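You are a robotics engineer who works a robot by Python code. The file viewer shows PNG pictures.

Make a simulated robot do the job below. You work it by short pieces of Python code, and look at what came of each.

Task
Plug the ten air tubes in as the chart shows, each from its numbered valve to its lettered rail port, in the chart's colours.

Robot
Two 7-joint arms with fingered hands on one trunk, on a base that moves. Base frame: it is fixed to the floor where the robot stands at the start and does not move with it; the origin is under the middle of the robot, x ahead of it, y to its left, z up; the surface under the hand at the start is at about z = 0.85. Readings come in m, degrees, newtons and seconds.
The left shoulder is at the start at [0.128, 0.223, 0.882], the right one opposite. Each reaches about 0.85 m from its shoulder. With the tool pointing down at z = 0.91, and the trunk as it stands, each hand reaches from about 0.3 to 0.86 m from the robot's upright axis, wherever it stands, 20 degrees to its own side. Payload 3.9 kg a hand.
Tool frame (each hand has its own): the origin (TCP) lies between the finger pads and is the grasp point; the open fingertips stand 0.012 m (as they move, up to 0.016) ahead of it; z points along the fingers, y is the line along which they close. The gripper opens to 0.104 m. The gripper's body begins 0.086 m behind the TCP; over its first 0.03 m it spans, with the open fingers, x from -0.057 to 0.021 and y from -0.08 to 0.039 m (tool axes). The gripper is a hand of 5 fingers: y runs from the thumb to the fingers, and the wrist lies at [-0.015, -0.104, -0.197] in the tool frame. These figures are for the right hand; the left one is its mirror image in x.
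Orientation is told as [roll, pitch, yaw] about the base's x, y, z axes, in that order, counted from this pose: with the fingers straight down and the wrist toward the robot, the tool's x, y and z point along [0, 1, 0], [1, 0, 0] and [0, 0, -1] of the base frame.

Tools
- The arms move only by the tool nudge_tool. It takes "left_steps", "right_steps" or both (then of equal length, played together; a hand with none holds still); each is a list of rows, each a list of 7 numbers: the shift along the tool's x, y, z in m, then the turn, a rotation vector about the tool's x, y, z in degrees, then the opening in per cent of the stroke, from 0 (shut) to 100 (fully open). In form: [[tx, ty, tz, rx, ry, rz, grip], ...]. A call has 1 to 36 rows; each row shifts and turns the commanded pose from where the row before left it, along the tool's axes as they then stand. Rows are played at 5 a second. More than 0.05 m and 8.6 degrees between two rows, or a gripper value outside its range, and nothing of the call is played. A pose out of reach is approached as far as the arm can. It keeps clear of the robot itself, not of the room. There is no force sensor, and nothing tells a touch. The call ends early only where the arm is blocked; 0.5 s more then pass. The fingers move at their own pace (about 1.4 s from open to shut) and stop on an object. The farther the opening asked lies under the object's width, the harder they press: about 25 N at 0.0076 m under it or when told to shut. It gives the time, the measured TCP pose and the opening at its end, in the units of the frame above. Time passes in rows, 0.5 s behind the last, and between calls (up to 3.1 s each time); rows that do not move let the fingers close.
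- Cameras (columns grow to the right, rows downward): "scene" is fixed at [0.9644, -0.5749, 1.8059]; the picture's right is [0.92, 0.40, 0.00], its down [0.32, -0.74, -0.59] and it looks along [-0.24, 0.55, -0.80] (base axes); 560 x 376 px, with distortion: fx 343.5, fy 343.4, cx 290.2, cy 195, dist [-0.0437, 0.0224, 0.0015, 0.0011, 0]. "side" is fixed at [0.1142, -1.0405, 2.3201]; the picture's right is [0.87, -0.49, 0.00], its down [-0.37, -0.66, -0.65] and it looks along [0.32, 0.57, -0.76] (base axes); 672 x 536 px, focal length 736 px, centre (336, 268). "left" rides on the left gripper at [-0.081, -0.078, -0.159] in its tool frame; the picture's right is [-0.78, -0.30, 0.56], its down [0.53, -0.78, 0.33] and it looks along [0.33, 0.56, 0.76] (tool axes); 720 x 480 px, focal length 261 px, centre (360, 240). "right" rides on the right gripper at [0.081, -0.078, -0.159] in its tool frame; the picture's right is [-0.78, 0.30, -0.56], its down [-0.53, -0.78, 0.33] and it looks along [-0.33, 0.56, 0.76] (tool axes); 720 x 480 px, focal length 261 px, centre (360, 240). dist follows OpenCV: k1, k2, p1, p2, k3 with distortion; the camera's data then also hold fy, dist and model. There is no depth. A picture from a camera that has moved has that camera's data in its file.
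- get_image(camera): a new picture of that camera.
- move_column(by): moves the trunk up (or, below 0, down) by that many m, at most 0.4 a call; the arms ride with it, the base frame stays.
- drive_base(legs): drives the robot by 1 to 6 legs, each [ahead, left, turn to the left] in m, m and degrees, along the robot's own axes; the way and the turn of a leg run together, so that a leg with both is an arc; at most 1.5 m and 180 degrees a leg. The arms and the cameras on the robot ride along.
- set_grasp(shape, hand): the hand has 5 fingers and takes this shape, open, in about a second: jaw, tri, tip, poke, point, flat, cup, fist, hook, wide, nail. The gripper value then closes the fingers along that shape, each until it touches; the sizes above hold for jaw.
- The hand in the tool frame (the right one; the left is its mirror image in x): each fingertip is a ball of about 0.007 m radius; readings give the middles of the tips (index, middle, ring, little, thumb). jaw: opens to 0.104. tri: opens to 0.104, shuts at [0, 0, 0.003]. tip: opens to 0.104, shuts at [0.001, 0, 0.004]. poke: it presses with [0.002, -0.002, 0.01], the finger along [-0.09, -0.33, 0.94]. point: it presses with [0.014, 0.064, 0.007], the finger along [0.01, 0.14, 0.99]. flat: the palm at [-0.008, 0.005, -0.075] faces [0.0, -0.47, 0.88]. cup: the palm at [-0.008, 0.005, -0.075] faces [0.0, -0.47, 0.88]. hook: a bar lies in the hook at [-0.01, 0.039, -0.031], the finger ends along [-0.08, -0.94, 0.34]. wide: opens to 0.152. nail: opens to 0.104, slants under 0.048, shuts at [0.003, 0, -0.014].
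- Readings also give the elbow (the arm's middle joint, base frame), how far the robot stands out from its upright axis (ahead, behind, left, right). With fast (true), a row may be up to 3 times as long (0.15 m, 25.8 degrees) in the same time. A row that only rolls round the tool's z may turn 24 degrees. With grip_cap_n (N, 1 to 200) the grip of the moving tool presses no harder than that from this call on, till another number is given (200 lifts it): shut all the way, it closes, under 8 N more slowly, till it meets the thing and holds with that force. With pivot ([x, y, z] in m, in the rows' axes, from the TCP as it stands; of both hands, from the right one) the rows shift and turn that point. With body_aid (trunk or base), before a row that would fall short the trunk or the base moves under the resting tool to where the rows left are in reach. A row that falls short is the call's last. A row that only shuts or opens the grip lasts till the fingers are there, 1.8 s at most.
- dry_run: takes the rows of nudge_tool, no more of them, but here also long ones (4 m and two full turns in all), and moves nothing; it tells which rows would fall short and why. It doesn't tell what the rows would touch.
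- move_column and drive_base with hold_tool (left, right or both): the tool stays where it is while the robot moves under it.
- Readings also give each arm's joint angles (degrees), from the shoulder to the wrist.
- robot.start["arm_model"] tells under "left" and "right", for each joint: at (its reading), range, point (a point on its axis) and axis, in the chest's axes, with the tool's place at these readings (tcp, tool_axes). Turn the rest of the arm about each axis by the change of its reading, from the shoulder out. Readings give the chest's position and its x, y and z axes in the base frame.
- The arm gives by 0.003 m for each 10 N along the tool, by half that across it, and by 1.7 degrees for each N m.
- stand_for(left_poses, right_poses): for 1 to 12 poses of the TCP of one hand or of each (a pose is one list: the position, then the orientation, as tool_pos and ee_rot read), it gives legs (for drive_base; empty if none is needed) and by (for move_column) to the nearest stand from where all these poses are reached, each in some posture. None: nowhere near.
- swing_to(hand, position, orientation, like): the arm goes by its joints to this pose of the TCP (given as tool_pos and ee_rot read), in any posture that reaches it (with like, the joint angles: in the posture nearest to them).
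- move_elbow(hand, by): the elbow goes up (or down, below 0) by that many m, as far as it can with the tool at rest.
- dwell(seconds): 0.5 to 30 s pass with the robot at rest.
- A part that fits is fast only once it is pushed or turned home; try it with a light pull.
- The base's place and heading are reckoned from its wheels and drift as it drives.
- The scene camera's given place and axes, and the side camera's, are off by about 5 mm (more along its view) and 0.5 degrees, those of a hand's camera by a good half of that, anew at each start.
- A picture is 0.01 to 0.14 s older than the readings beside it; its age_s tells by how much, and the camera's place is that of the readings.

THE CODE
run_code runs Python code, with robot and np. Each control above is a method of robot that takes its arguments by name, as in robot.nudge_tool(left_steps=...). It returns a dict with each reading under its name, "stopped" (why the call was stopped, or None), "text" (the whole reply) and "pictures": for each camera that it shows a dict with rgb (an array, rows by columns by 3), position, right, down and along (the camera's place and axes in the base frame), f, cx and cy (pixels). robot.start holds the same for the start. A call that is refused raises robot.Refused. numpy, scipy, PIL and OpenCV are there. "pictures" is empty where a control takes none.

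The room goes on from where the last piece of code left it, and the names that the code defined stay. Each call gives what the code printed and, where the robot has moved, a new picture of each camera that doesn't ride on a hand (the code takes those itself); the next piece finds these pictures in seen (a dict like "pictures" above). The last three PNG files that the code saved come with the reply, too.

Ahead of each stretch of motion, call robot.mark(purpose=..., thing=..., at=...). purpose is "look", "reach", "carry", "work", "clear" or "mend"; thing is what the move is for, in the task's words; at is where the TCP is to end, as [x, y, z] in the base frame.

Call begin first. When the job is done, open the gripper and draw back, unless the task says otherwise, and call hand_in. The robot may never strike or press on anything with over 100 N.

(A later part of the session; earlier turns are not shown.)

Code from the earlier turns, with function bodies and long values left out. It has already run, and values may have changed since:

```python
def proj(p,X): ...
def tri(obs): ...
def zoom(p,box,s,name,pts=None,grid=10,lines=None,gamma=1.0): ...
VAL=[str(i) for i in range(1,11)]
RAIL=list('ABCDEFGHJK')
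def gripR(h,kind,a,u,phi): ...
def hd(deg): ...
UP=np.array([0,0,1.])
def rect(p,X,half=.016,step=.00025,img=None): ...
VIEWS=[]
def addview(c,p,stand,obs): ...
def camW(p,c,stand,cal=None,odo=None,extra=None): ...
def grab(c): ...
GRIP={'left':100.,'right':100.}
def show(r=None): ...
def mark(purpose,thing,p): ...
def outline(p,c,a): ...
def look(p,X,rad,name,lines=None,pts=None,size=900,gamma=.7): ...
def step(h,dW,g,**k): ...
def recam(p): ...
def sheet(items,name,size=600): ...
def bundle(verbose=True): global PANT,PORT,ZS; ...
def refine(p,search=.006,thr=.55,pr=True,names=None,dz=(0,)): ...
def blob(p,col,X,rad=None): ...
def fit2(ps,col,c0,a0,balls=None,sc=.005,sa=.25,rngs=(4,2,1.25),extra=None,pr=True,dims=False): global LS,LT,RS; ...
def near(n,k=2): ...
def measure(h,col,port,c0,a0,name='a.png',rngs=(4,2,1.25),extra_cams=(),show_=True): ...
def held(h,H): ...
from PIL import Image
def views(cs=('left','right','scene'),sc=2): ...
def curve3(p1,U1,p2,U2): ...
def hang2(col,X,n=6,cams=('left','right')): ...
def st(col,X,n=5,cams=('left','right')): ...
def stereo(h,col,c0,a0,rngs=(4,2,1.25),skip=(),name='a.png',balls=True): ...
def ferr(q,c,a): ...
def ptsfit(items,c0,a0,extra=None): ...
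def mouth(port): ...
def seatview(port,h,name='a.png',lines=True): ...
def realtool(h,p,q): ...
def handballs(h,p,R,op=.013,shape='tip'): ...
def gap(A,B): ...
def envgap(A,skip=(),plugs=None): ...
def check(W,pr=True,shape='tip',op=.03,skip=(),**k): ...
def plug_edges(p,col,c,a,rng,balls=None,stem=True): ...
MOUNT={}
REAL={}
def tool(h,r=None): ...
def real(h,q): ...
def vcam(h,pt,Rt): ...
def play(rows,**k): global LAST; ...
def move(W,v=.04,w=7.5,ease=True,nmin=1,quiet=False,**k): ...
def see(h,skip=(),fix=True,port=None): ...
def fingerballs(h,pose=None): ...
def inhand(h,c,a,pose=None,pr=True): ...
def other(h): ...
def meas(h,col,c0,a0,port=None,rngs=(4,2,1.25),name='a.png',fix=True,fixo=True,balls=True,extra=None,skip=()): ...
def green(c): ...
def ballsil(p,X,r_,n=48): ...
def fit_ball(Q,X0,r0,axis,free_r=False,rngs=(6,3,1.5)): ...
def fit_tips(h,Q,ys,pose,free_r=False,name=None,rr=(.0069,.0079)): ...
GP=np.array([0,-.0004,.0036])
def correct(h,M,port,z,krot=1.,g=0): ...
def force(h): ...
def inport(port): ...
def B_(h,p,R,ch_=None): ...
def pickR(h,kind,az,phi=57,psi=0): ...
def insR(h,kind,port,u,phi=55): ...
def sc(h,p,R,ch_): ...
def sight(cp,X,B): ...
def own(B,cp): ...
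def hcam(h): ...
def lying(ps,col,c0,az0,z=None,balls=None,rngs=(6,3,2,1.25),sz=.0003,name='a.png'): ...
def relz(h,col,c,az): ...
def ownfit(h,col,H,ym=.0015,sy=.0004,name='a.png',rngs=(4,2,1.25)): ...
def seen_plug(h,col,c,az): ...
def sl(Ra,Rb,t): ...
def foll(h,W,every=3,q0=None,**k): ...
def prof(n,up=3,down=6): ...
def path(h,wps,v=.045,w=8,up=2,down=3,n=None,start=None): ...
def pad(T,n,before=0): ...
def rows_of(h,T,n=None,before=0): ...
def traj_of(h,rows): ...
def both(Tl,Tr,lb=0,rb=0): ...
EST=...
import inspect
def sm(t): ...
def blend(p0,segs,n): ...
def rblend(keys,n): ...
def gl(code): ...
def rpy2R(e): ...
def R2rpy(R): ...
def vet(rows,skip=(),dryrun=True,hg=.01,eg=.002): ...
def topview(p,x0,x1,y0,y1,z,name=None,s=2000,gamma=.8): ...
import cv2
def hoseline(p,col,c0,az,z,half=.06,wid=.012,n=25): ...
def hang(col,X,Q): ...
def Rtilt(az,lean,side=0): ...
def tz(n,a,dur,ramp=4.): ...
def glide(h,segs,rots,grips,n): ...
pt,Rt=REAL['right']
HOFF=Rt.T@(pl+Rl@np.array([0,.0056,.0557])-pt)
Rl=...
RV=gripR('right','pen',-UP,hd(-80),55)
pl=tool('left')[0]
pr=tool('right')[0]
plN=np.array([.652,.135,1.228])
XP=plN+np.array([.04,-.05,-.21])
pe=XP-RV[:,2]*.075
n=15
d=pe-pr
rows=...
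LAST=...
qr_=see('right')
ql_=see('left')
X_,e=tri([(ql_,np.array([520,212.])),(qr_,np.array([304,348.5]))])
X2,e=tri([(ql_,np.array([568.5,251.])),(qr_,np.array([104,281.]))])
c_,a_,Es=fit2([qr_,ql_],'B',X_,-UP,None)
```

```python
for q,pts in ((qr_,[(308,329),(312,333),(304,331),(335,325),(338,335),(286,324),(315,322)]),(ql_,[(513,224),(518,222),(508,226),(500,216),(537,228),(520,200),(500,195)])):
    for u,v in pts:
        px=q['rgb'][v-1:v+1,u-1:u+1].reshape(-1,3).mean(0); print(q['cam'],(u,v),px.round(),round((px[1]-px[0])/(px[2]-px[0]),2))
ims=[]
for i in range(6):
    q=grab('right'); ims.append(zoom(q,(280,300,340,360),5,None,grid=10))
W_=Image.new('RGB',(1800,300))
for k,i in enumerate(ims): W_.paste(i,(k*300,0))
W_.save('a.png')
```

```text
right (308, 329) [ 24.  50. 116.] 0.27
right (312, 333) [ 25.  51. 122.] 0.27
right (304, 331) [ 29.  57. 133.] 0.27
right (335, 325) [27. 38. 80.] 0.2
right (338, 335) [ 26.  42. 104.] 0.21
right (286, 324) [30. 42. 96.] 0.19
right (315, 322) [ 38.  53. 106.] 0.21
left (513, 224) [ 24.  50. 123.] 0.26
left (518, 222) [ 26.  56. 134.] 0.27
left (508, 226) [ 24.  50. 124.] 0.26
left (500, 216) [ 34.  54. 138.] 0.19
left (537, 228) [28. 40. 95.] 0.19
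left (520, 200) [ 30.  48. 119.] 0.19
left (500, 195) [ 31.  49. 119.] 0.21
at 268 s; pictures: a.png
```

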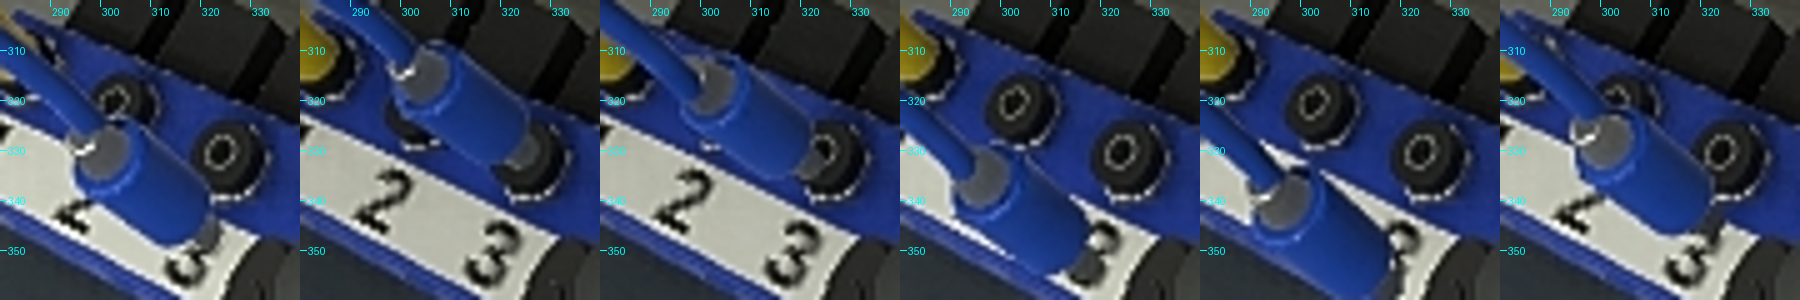

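```python
def bluehue(c): return np.clip(((c[...,1]-c[...,0])/np.maximum(c[...,2]-c[...,0],10)-.205)/.045,0,1)
def ncol(c,col):
    r,g,b=c[...,0],c[...,1],c[...,2]; m=c.max(-1)+8
    if col=='Y': return np.minimum((r-b)/m,(r-.62*g-.38*b)/m*2.2)
    if col=='R': return (r-np.maximum(g,b))/m
    return (b-np.maximum(r,g))/m*1.2*bluehue(c)
def cscore(rgb,col):
    a=rgb.astype(np.float32); r,g,b=a[...,0],a[...,1],a[...,2]
    if col=='Y': return (np.minimum(r,g)-b)/(a.max(2)+10)
    if col=='R': return (r-np.maximum(g,b))/(a.max(2)+10)
    if col=='B': return (b-np.maximum(r,g))/(a.max(2)+10)*bluehue(cv2.GaussianBlur(a,(0,0),1.))
def again(q):
    """a new picture with the pose of q (the robot has not moved)"""
    p=dict(q); p['rgb']=robot.get_image(camera=q['cam'])['pictures'][q['cam']]['rgb']; p.pop('_f',None); return p
def swingmean(col,X,Q,n=8,rad=.022):
    U=[[] for q in Q]
    for i in range(n):
        for k,q in enumerate(Q):
            uv=blob(again(q),col,X,rad*q['f']/np.linalg.norm(X-q['position']))
            if uv is not None: U[k].append(uv)
    U=[np.array(u) for u in U]; X_,e=tri([(q,(u.max(0)+u.min(0))/4+u.mean(0)/2) for q,u in zip(Q,U)])
    print('rest',X_.round(4),'res',e.round(1),'swing mm',[(np.ptp(u,axis=0)/2*np.linalg.norm(X_-q['position'])/q['f']*1e3).round(1).tolist() for q,u in zip(Q,U)],[len(u) for u in U]); return X_,U
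X_,e=tri([(ql_,np.array([513,222.])),(qr_,np.array([308,336.]))]); print(X_,e)
X_,U=swingmean('B',X_,[qr_,ql_]); print(U[0].round(1).tolist(),U[1].round(1).tolist())
```

```text
[0.6619 0.0679 1.0197] [-0.6468  7.8821 -1.147   5.1457]
rest [0.6682 0.0724 1.0128] res [-0.   0.2 -0.   0.3] swing mm [[1.8, 8.5], [1.8, 8.6]] [8, 8]
[[312.1, 326.7], [309.1, 344.3], [311.2, 331.6], [311.1, 336.1], [309.6, 338.7], [312.3, 329.2], [308.6, 343.5], [311.8, 329.2]] [[519.6, 236.1], [519.3, 229.9], [520.4, 240.7], [518.3, 228.3], [520.8, 238.4], [518.8, 232.8], [519.6, 234.1], [520.5, 237.6]]
at 273 s; pictures: none, as the robot has not moved
```

```python
XP=X_.copy(); pe=XP+UP*.002-RV@GP; pr=tool('right')[0]; d=pe-pr; n=12
dx=(d@RV[:,1])*RV[:,1]
rows={'right':glide('right',[(dx,0,4,2),(d-dx,0,7,3)],[(RV,0,4,2)],[(4,45),(7,34),(12,19)],n)}
if vet(rows):
    mark('reach','blue tube, plug for valve 2',pe); play(rows); show(); print(np.array(LAST['right_fingertips'])[[0,4]])
    qr_=see('right'); ql_=see('left'); print(qr_['n'],qr_['shift'],ql_['n'],ql_['shift'])
    X_,U=swingmean('B',XP,[qr_,ql_],n=6)
    M=meas('right','B',X_,-UP)
```

```text
12 rows; hands gap 0.13 at 6 env {'right': (0.08, 6)}
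  right margin 34.0 joint 4 jump 3.0 min|q6| 43.0 err 0.0001 end [27, 41, -34, 108, 48, -43, 69] row max 0.017 0.1
left: p [0.6514 0.1335 1.2271] open 0.0 q [75.1, 13.3, -40.3, 73.0, 102.5, -87.9, -104.4] elbow [0.364 0.376 1.2  ]
right: p [0.6696 0.0705 1.017 ] open 0.0173 q [26.9, 40.3, -33.4, 109.0, 47.1, -43.4, 69.5] elbow [ 0.426 -0.356  1.047]
t 279.4 stopped None chest z 1.2687
[[ 0.0001  0.0173  0.0033]
 [ 0.0002 -0.0164  0.0027]]
3 [1.5646 0.7258 1.9851] 9 [ 0.6739  1.1233 -1.2741]
rest [0.6677 0.0732 1.0137] res [ 0.  -0.1  0.  -0.2] swing mm [[0.2, 0.2], [0.2, 0.2]] [6, 6]
fit [0.6685 0.0737 1.0173] [ 0.027 -0.042 -0.999] [[57, 0, 17], [37, 15, 9]] [[0.11, None, -0.03], [0.08, 0.14, -0.23]]
right in hand: c [2.  0.1 2.4] a [-0.844  0.02   0.536] phi 57.6 | outward 0.0 along -2.3
cams [(3, [1.6, 0.7, 2.0]), (8, [0.7, 0.8, -1.1])] open 0.0173
at 281 s; pictures: scene, side, a.png
```

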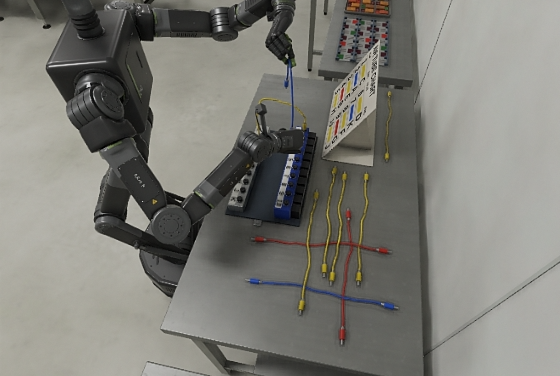

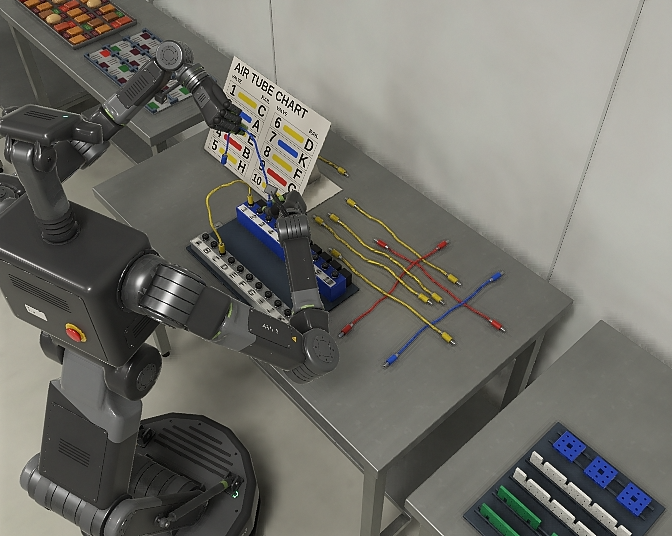

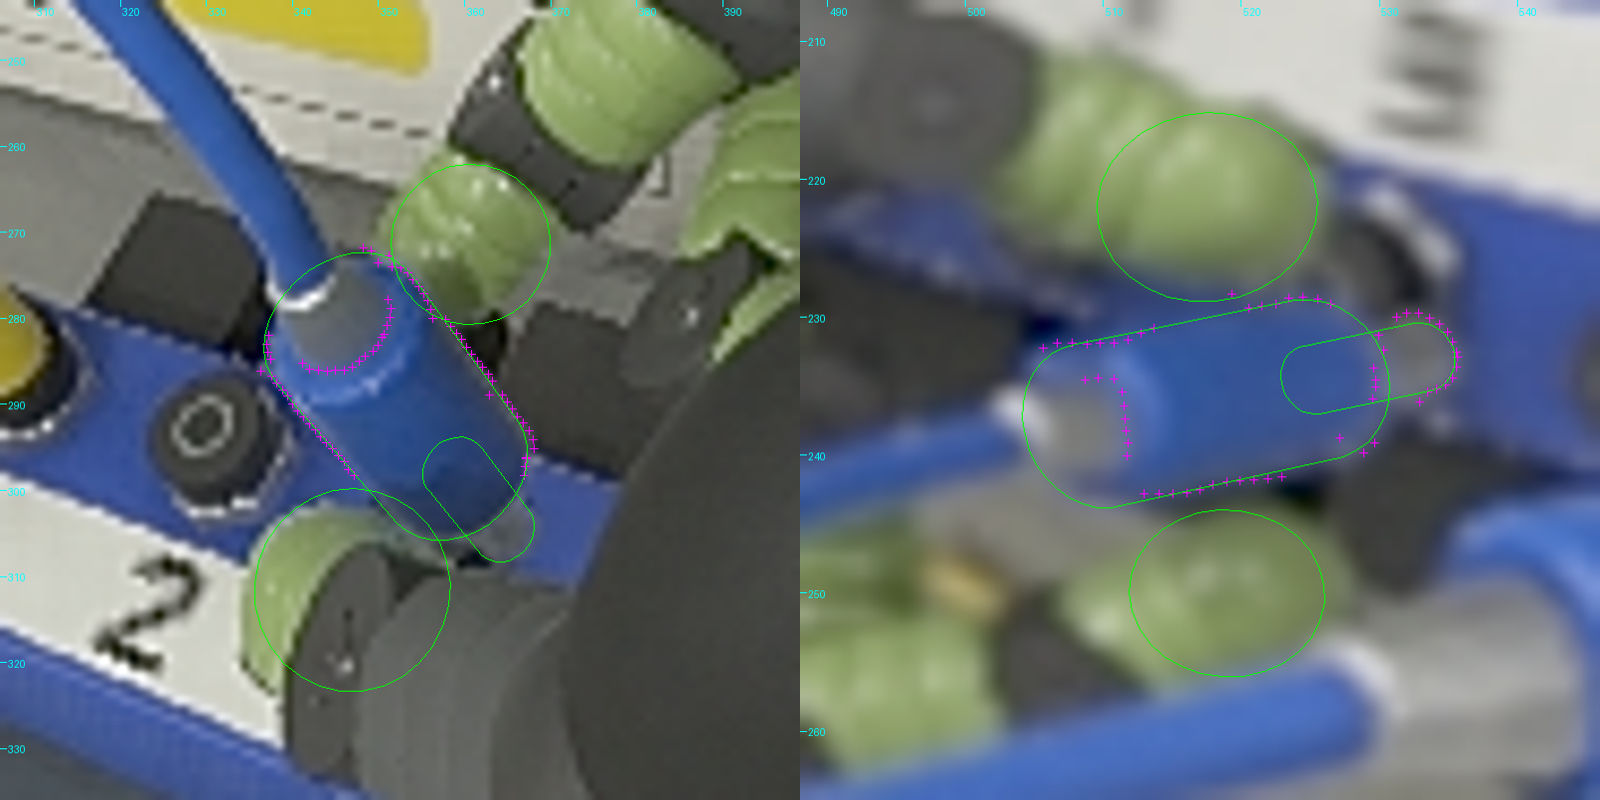

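```python
F=fit_tips('right',M['Q'],(.0173,-.0164),M['pose'],name='a.png'); F2=fit_tips('right',M['Q'],(.0173,-.0164),M['pose'],free_r=True)
pt,Rt=M['pose']; nn=np.cross(M['a'],Rt[:,1]); nn/=np.linalg.norm(nn); nn*=np.sign(nn@Rt[:,2])
for FF in (F,F2): print('plug outward of index, thumb',[round(float((M['c']-f_[0])@nn*1e3),1) for f_ in FF],'along',[round(float((M['c']-f_[0])@M['a']*1e3),1) for f_ in FF])
print(MOUNT)
```

```text
tip [ 1.  16.6  4.9] 6.9 [17, 20]
tip [  0.8 -17.7   4.1] 7.9 [29, 28]
tip [ 1.1 17.   4.2] 7.09 [20, 20]
tip [  0.6 -17.7   4.1] 8.01 [29, 27]
plug outward of index, thumb [-1.6, -0.8] along [-2.5, -1.6]
plug outward of index, thumb [-1.0, -0.7] along [-2.1, -1.7]
{'left': [array([-0.0786, -0.077 , -0.1582]), array([[-0.775 ,  0.5384,  0.331 ],
       [-0.3008, -0.7748,  0.5561],
       [ 0.5558,  0.3314,  0.7624]])], 'right': [array([ 0.0815, -0.0771, -0.1587]), array([[-0.7749, -0.5364, -0.3344],
       [ 0.296 , -0.7754,  0.5578],
       [-0.5585,  0.3332,  0.7596]])]}
at 281 s; pictures: a.png
```

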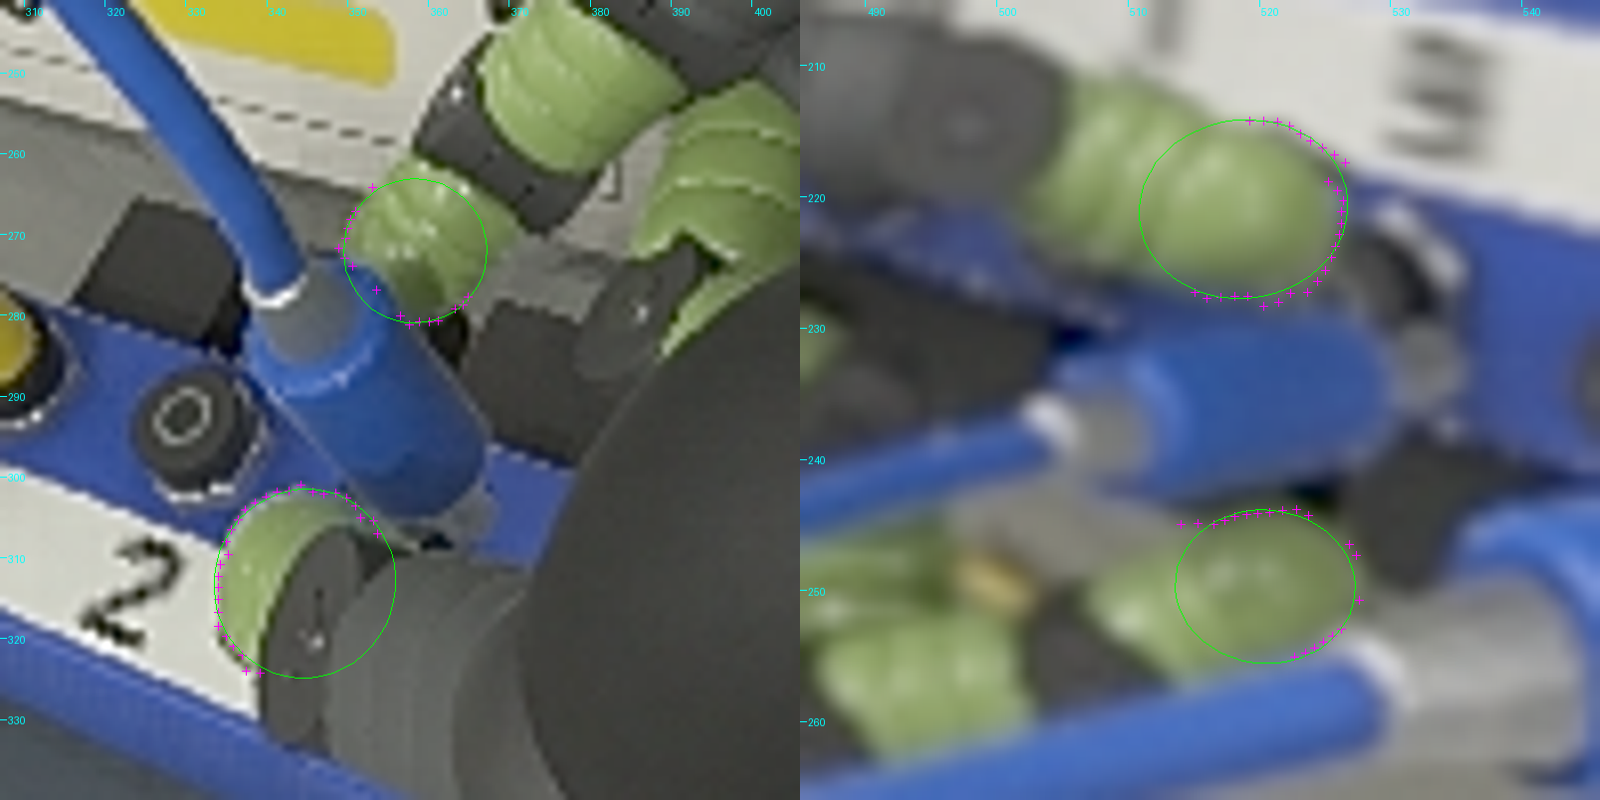

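```python
dW=-nn*.0009+UP*.0035+Rt[:,1]*.0005
play({'right':[step('right',dW,19),step('right',(0,0,0),19),step('right',(0,0,0),0)]},grip_cap_n=12)
MOUNT['right'][0]=MOUNT['right'][0]-np.array([.0008,-.0009,.0010])
print(np.array(LAST['right_fingertips'])[[0,4]])
M=meas('right','B',M['c'],M['a'])
def tipscheck(h,M,name=None):
    f=np.array(LAST[h+'_fingertips']); F=fit_tips(h,M['Q'],(f[0,1],f[4,1]),M['pose'],name=name); Rt=M['pose'][1]
    nn=np.cross(M['a'],Rt[:,1]); nn/=np.linalg.norm(nn); nn*=np.sign(nn@Rt[:,2]); o=[float((M['c']-f_[0])@nn*1e3) for f_ in F]; al=[float((M['c']-f_[0])@M['a']*1e3) for f_ in F]
    yy=float((M['c']-(F[0][0]*.0079+F[1][0]*.0069)/.0148)@Rt[:,1]*1e3)
    print('plug outward of index, thumb',np.round(o,1),'along',np.round(al,1),'y',round(yy,1)); return nn,np.mean(o),np.mean(al),yy
tipscheck('right',M,'b.png')
```

```text
[[ 0.002   0.0111  0.0041]
 [ 0.0005 -0.0116  0.0028]]
fit [0.6685 0.0735 1.0184] [ 0.072 -0.007 -0.997] [[23, 0, 17], [21, 16, 11]] [[-0.01, None, -0.0], [0.07, 0.21, -0.15]]
right in hand: c [-0.6  0.9  4.1] a [-0.827  0.068  0.558] phi 56.0 | outward 0.1 along 0.8
cams [(3, [1.7, -0.1, 0.7]), (8, [0.8, 0.8, -1.1])] open 0.007
tip [ 1.  13.1  6.6] 6.9 [10, 28]
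tip [ -0.4 -12.    3.5] 7.9 [26, 27]
plug outward of index, thumb [-3.   0.4] along [-0.9  1.3] y -0.5
at 283 s; pictures: scene, side, a.png, b.png
```

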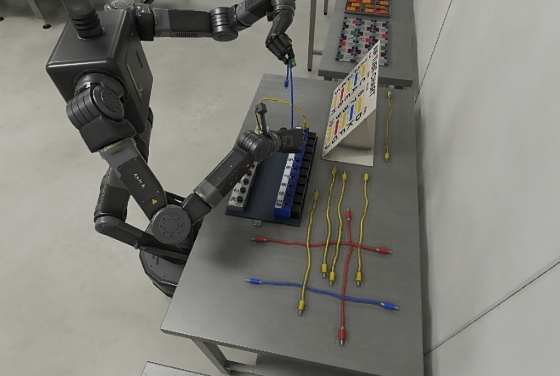

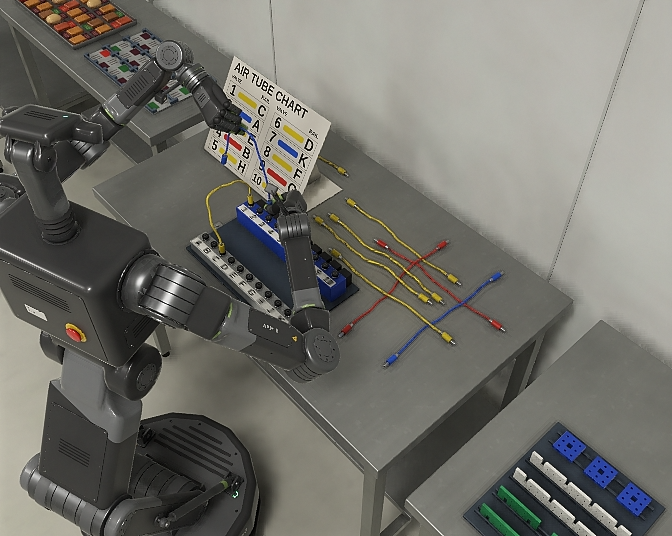

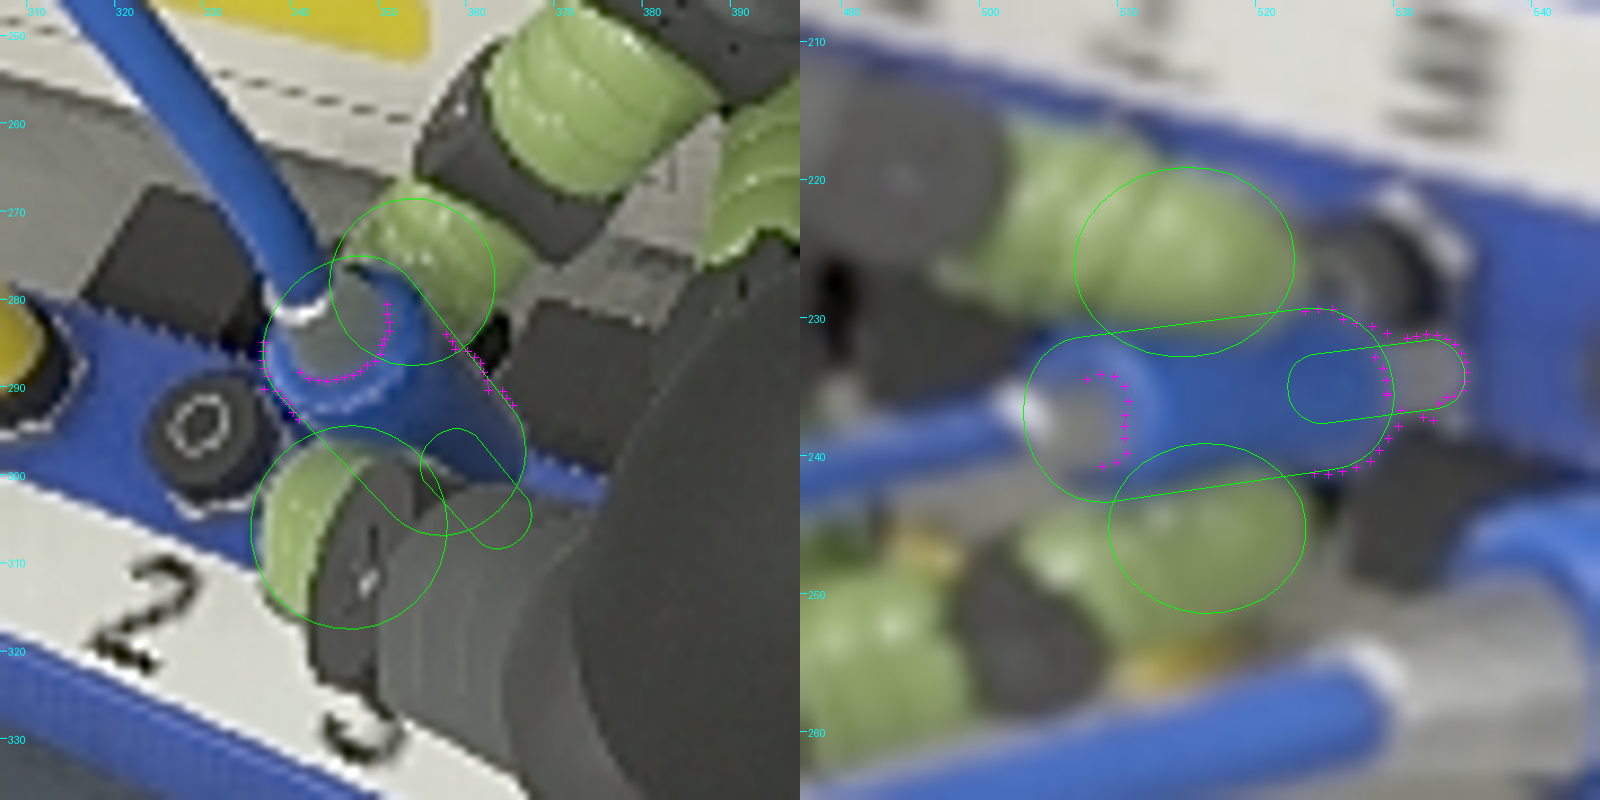

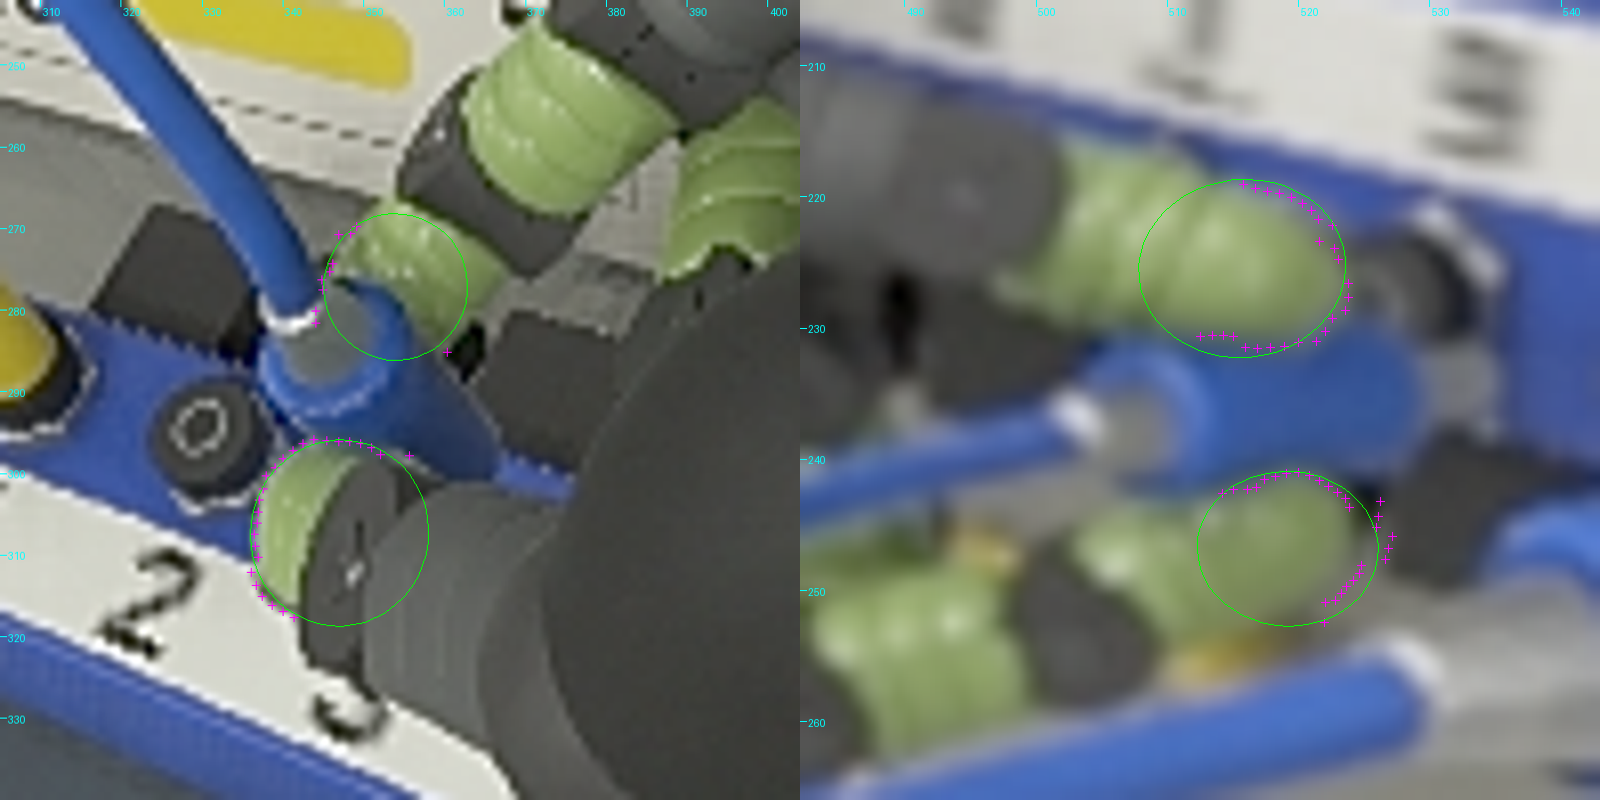

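```python
pe,Re,_=correct('right',M,'2',.005); d=pe-tool('right')[0]; n=8
rows={'right':glide('right',[((d[0],d[1],0),0,6.5,3),((0,0,d[2]),1,7,3)],[(Re,0,6,2)],[],n),'left':glide('left',[((.018,.07,0),0,8,4),((0,0,-.088),0,8,4)],[],[],n)}
if vet(rows):
    mark('carry','blue tube, plug for valve 2',pe); play(rows); show()
    M=meas('right','B',*held('right',M['H']),port='2')
```

```text
8 rows; hands gap 0.096 at 4 env {'right': (0.023, 7), 'left': (0.174, 7)}
  right margin 35.0 joint 4 jump 5.0 min|q6| 40.0 err 0.0001 end [33, 25, -40, 89, 44, -40, 66] row max 0.027 1.0
  left margin 25.0 joint 6 jump 4.0 min|q6| 88.0 err 0.0002 end [69, 17, -40, 63, 102, -90, -122] row max 0.025 0.0
left: p [0.6707 0.202  1.1405] open 0.0 q [68.7, 17.4, -40.3, 64.5, 102.7, -89.5, -120.4] elbow [0.338 0.392 1.168]
right: p [0.6918 0.1554 0.9569] open 0.0073 q [32.6, 25.3, -39.6, 89.8, 44.3, -39.7, 65.7] elbow [ 0.44  -0.271  1.022]
t 285.6 stopped None chest z 1.2682
no ports
fit [0.6912 0.1581 0.9555] [-0.039  0.059 -0.997] [[20, 0, 17], [22, 22, 9]] [[0.18, None, 0.11], [-0.15, 0.09, -0.04]]
right in hand: c [-0.3  0.9  4.6] a [-0.793  0.044  0.608] phi 52.5 | outward 0.6 along 0.9
tip - port [-2.   1.6  5.8] tilt 4.1 cams [(0, [1.1, 0.7, 2.9]), (5, [1.0, 0.3, 0.3])] open 0.0073
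at 286 s; pictures: scene, side, a.png
```

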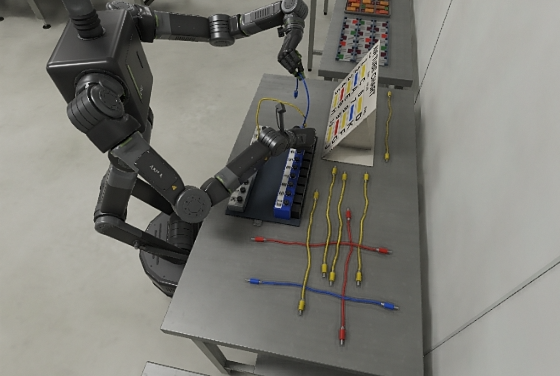

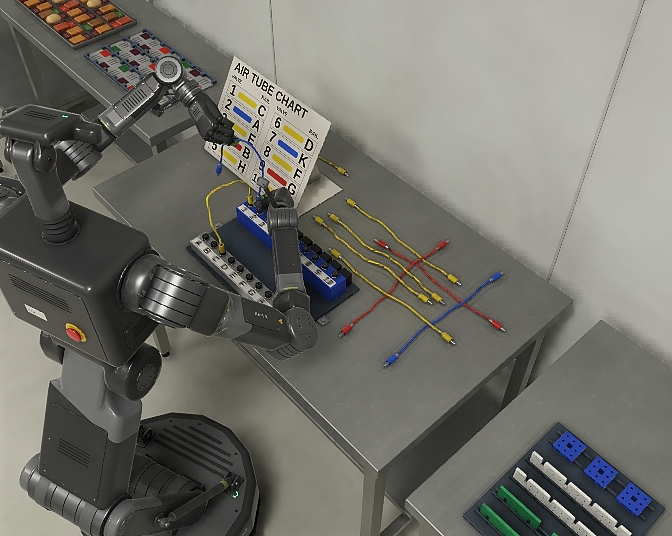

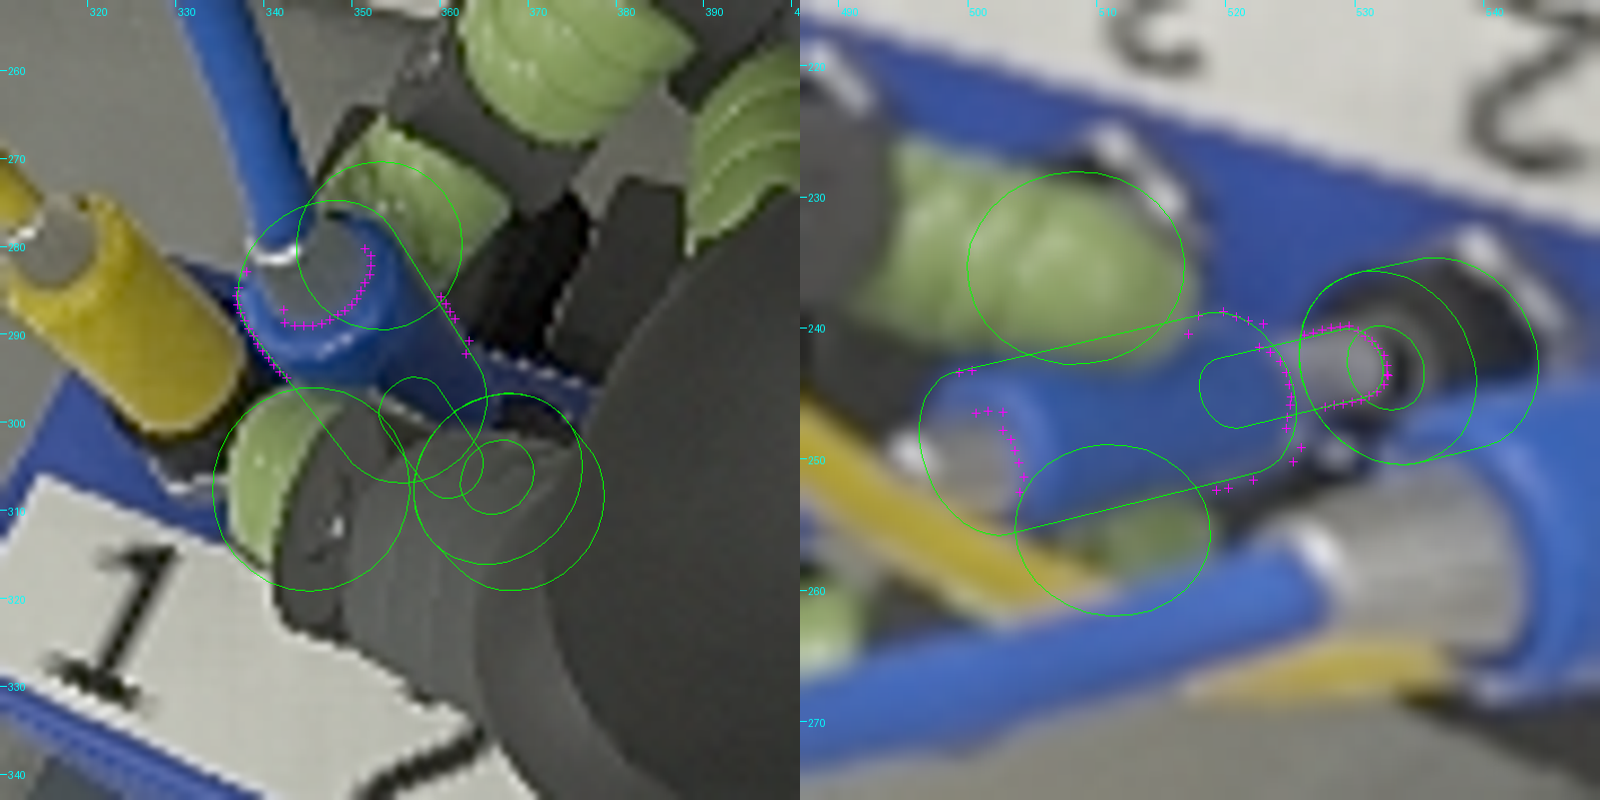

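```python
Image.fromarray(M['Q'][0]['rgb']).resize((1440,960),Image.LANCZOS).save('a.png'); Image.fromarray(M['Q'][1]['rgb']).resize((1440,960),Image.LANCZOS).save('b.png')
```

```text
at 286 s; pictures: a.png, b.png
```

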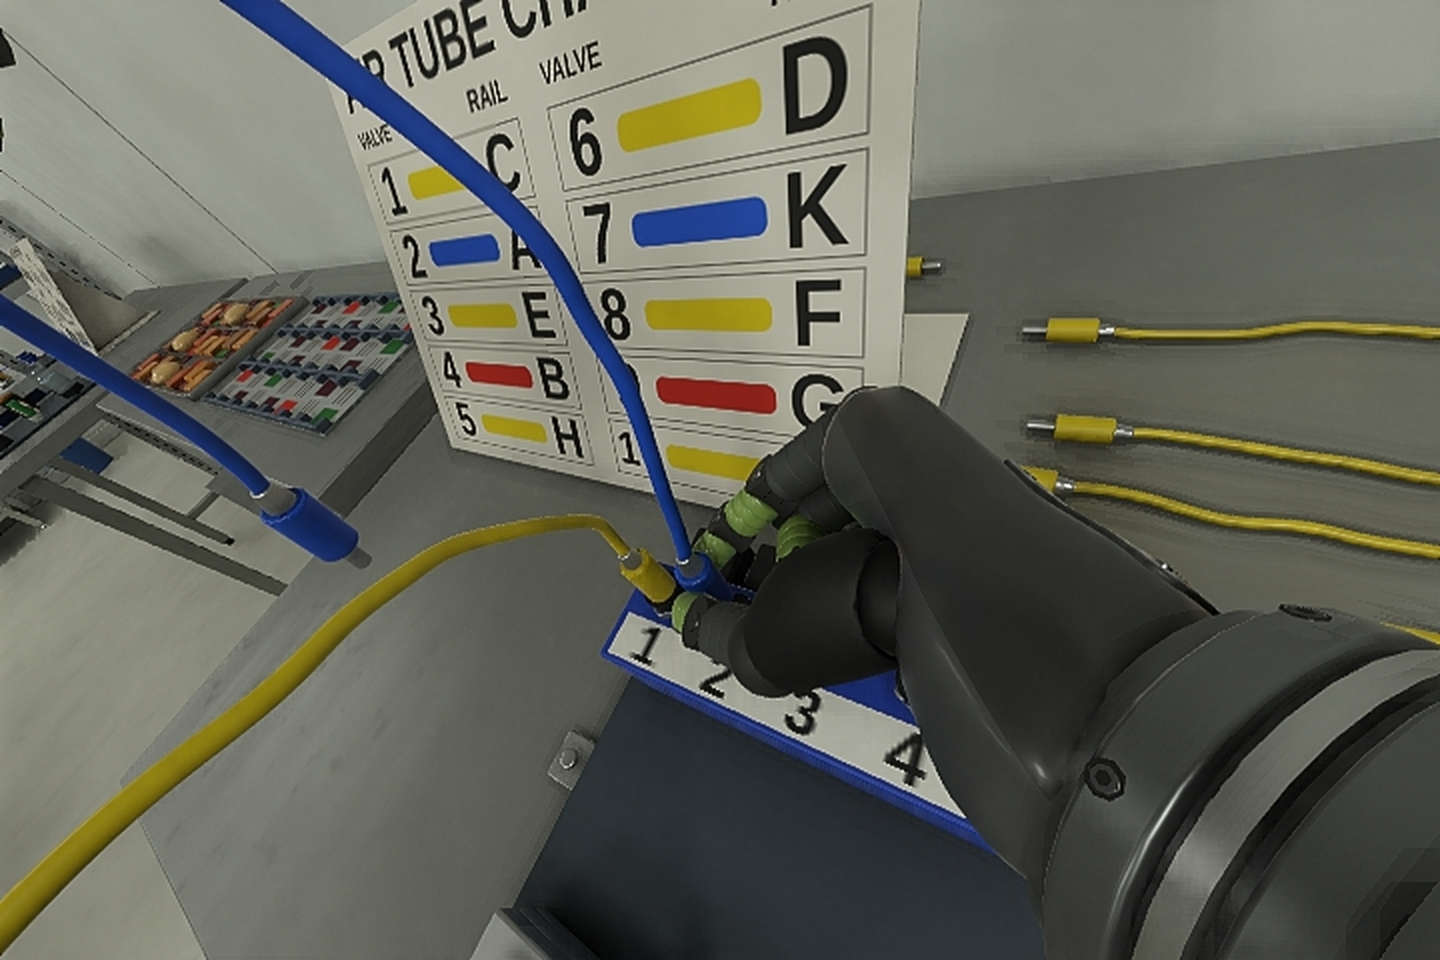

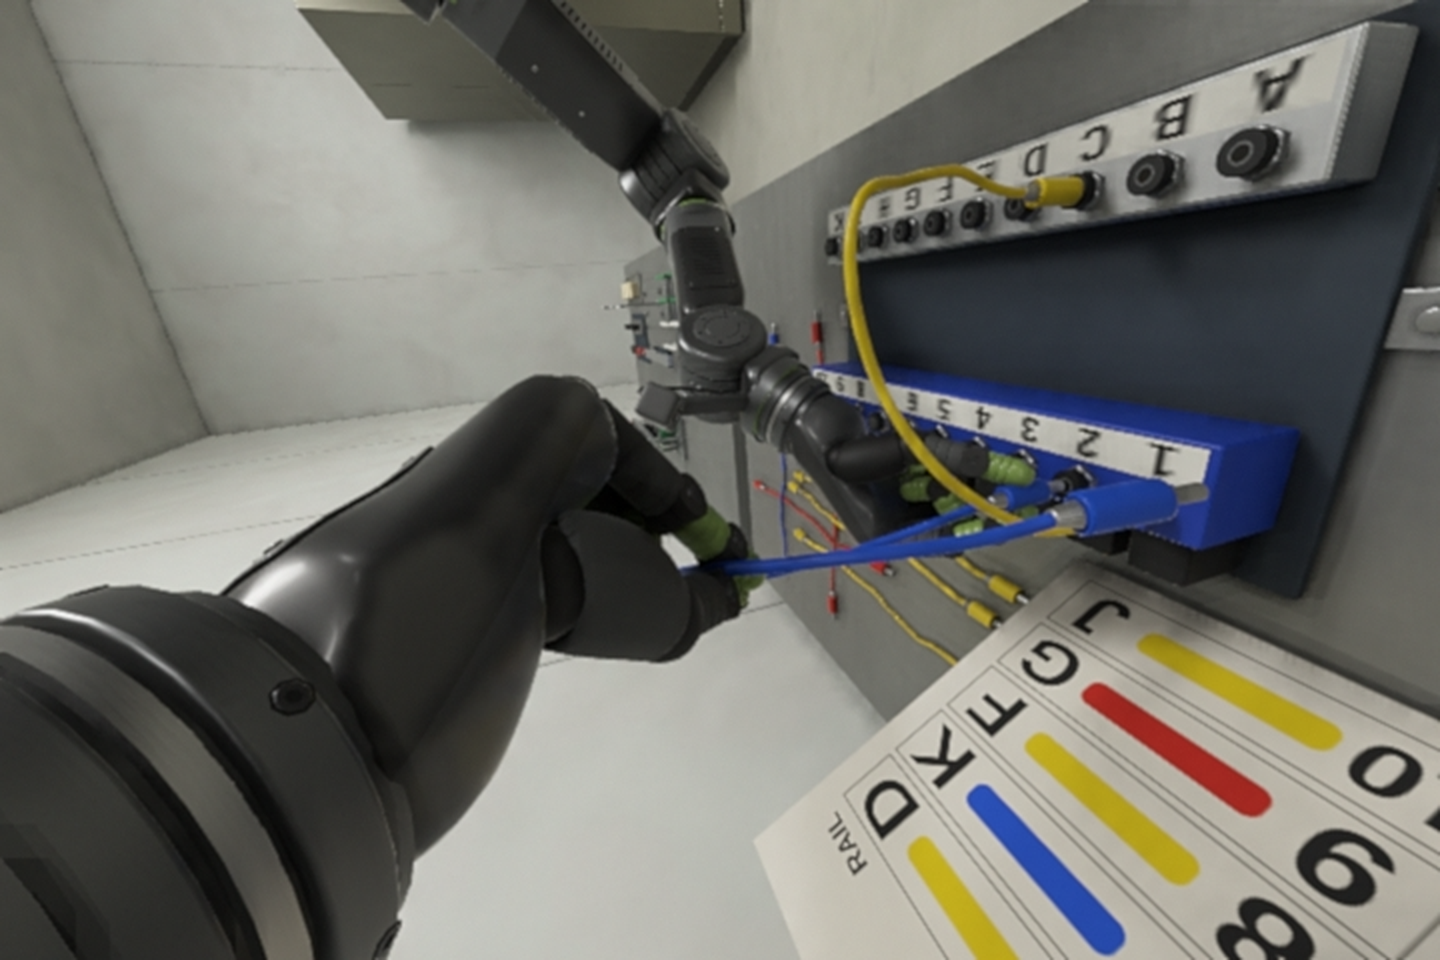

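```python
print(type(VIEWS),len(VIEWS)); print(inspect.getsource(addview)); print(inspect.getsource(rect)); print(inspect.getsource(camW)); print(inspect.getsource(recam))
pics=[]
def collect(o,nm,depth=0):
    if isinstance(o,dict):
        if 'rgb' in o and 'position' in o:
            if o['rgb'].shape[:2]==(480,720): pics.append((nm,o))
        elif depth<3:
            for k,v in o.items(): collect(v,f'{nm}[{k!r}]',depth+1)
    elif isinstance(o,(list,tuple)) and depth<3 and len(o)<100:
        for k,v in enumerate(o): collect(v,f'{nm}[{k}]',depth+1)
for k,v in list(globals().items()):
    if k not in('pics',): collect(v,k)
u={}
for nm,o in pics:
    if 'cam' in o and 'raw' in o: u.setdefault(o['rgb'].tobytes()[::997],(nm,o))
pics=list(u.values()); print(len(pics))
for nm,o in pics: print(nm,o['cam'],o['position'].round(3),o['along'].round(2))
```

```text
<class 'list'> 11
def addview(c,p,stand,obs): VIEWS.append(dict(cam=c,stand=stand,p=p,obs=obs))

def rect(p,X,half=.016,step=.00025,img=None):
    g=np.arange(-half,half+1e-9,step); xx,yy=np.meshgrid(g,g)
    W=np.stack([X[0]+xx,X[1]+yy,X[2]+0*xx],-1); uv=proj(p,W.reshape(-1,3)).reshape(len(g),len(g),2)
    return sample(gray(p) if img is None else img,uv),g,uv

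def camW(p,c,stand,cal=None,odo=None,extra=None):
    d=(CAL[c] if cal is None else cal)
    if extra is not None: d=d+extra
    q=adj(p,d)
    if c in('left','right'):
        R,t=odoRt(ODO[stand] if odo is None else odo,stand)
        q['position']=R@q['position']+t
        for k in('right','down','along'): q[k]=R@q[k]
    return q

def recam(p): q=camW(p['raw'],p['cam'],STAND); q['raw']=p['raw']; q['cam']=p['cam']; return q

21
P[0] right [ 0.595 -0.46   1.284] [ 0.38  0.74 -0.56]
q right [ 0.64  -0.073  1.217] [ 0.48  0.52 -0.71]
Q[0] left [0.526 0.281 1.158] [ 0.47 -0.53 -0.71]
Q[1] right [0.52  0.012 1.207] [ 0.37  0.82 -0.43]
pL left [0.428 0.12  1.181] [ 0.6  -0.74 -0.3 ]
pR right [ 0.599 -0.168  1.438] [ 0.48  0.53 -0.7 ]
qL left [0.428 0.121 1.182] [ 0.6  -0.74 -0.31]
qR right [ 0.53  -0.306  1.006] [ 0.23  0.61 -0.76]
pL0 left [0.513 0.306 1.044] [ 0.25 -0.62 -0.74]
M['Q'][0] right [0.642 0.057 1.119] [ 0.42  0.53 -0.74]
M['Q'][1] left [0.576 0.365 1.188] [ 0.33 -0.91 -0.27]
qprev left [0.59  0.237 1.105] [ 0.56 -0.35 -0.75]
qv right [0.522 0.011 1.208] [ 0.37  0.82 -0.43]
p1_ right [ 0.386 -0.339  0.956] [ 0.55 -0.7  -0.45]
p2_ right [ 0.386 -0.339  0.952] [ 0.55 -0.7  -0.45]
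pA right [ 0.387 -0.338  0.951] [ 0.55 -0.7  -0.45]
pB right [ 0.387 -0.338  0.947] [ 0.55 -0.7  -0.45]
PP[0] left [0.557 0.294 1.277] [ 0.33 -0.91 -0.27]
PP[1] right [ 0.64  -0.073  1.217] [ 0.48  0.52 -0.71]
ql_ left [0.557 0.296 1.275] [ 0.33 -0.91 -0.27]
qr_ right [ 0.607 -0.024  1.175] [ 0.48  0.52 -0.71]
at 286 s; pictures: none, as the robot has not moved
```

```python
def strip(p,x0,x1,z,s=4000,y0=-.175,y1=.225):
    xs=np.arange(x1,x0,-1/s); ys=np.arange(y1,y0,-1/s); X,Y=np.meshgrid(xs,ys,indexing='ij'); W3=np.c_[X.ravel(),Y.ravel(),np.full(X.size,z)]; uv=proj(p,W3).astype(np.float32)-.5
    uv[(W3-p['position'])@p['along']<.02]=-99
    return cv2.remap(p['rgb'],uv[:,0].reshape(X.shape),uv[:,1].reshape(X.shape),cv2.INTER_CUBIC)
good=[]
cand=[(nm,o) for nm,o in pics]+[(f'V{i}',dict(camW(v['p'],v['cam'],v['stand']),cam=v['cam'])) for i,v in enumerate(VIEWS) if v['cam'] in('left','right')]
for nm,o in cand:
    q,ob=refine(o,dz=(0,-.003),pr=False,names=VAL+RAIL)
    if len(ob)>=7:
        e=np.sqrt(np.mean([((proj(q,PORT[n])[0]-ob[n])**2).mean() for n in ob])); good.append((nm,q,ob)); print(nm,len(ob),round(e,2),q['position'].round(3))
for nm_,(x0,x1,z) in (('a.png',(.655,.685,.912)),('b.png',(.499,.529,.889))):
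    Image.fromarray(np.concatenate([strip(q,x0,x1,z) for nm,q,ob in good],0)).save(nm_)
```

```text
P[0] 11 0.1 [ 0.593 -0.462  1.283]
Q[0] 11 0.08 [0.526 0.281 1.158]
Q[1] 9 0.02 [0.52  0.012 1.207]
pL 13 0.06 [0.428 0.121 1.182]
pR 11 0.06 [ 0.601 -0.167  1.441]
qL 13 0.06 [0.428 0.121 1.182]
qR 9 0.11 [ 0.53  -0.306  1.006]
pL0 7 0.06 [0.514 0.305 1.044]
no ports
qprev 17 0.05 [0.59  0.237 1.105]
qv 9 0.03 [0.521 0.011 1.207]
no ports
no ports
no ports
no ports
PP[0] 11 0.05 [0.557 0.295 1.276]
PP[1] 7 0.07 [ 0.641 -0.072  1.218]
ql_ 9 0.06 [0.557 0.296 1.275]
V2 19 0.05 [0.464 0.024 1.282]
V3 8 0.03 [ 0.45  -0.252  1.361]
V5 12 0.04 [0.665 0.023 1.361]
no ports
V7 8 0.08 [ 0.541 -0.053  1.009]
V8 7 0.1 [0.483 0.315 1.453]
V10 10 0.07 [ 0.479 -0.151  1.026]
at 286 s; pictures: none, as the robot has not moved
```

View /a.png

```text
The path /a.png does not exist. Please provide a valid path.
```

```python
Image.fromarray(np.concatenate([strip(q,.655,.685,.912,s=3000) for nm,q,ob in good],0)).save('a.png')
Image.fromarray(np.concatenate([strip(q,.499,.529,.889,s=3000) for nm,q,ob in good],0)).save('b.png')
```

```text
at 286 s; pictures: a.png, b.png
```

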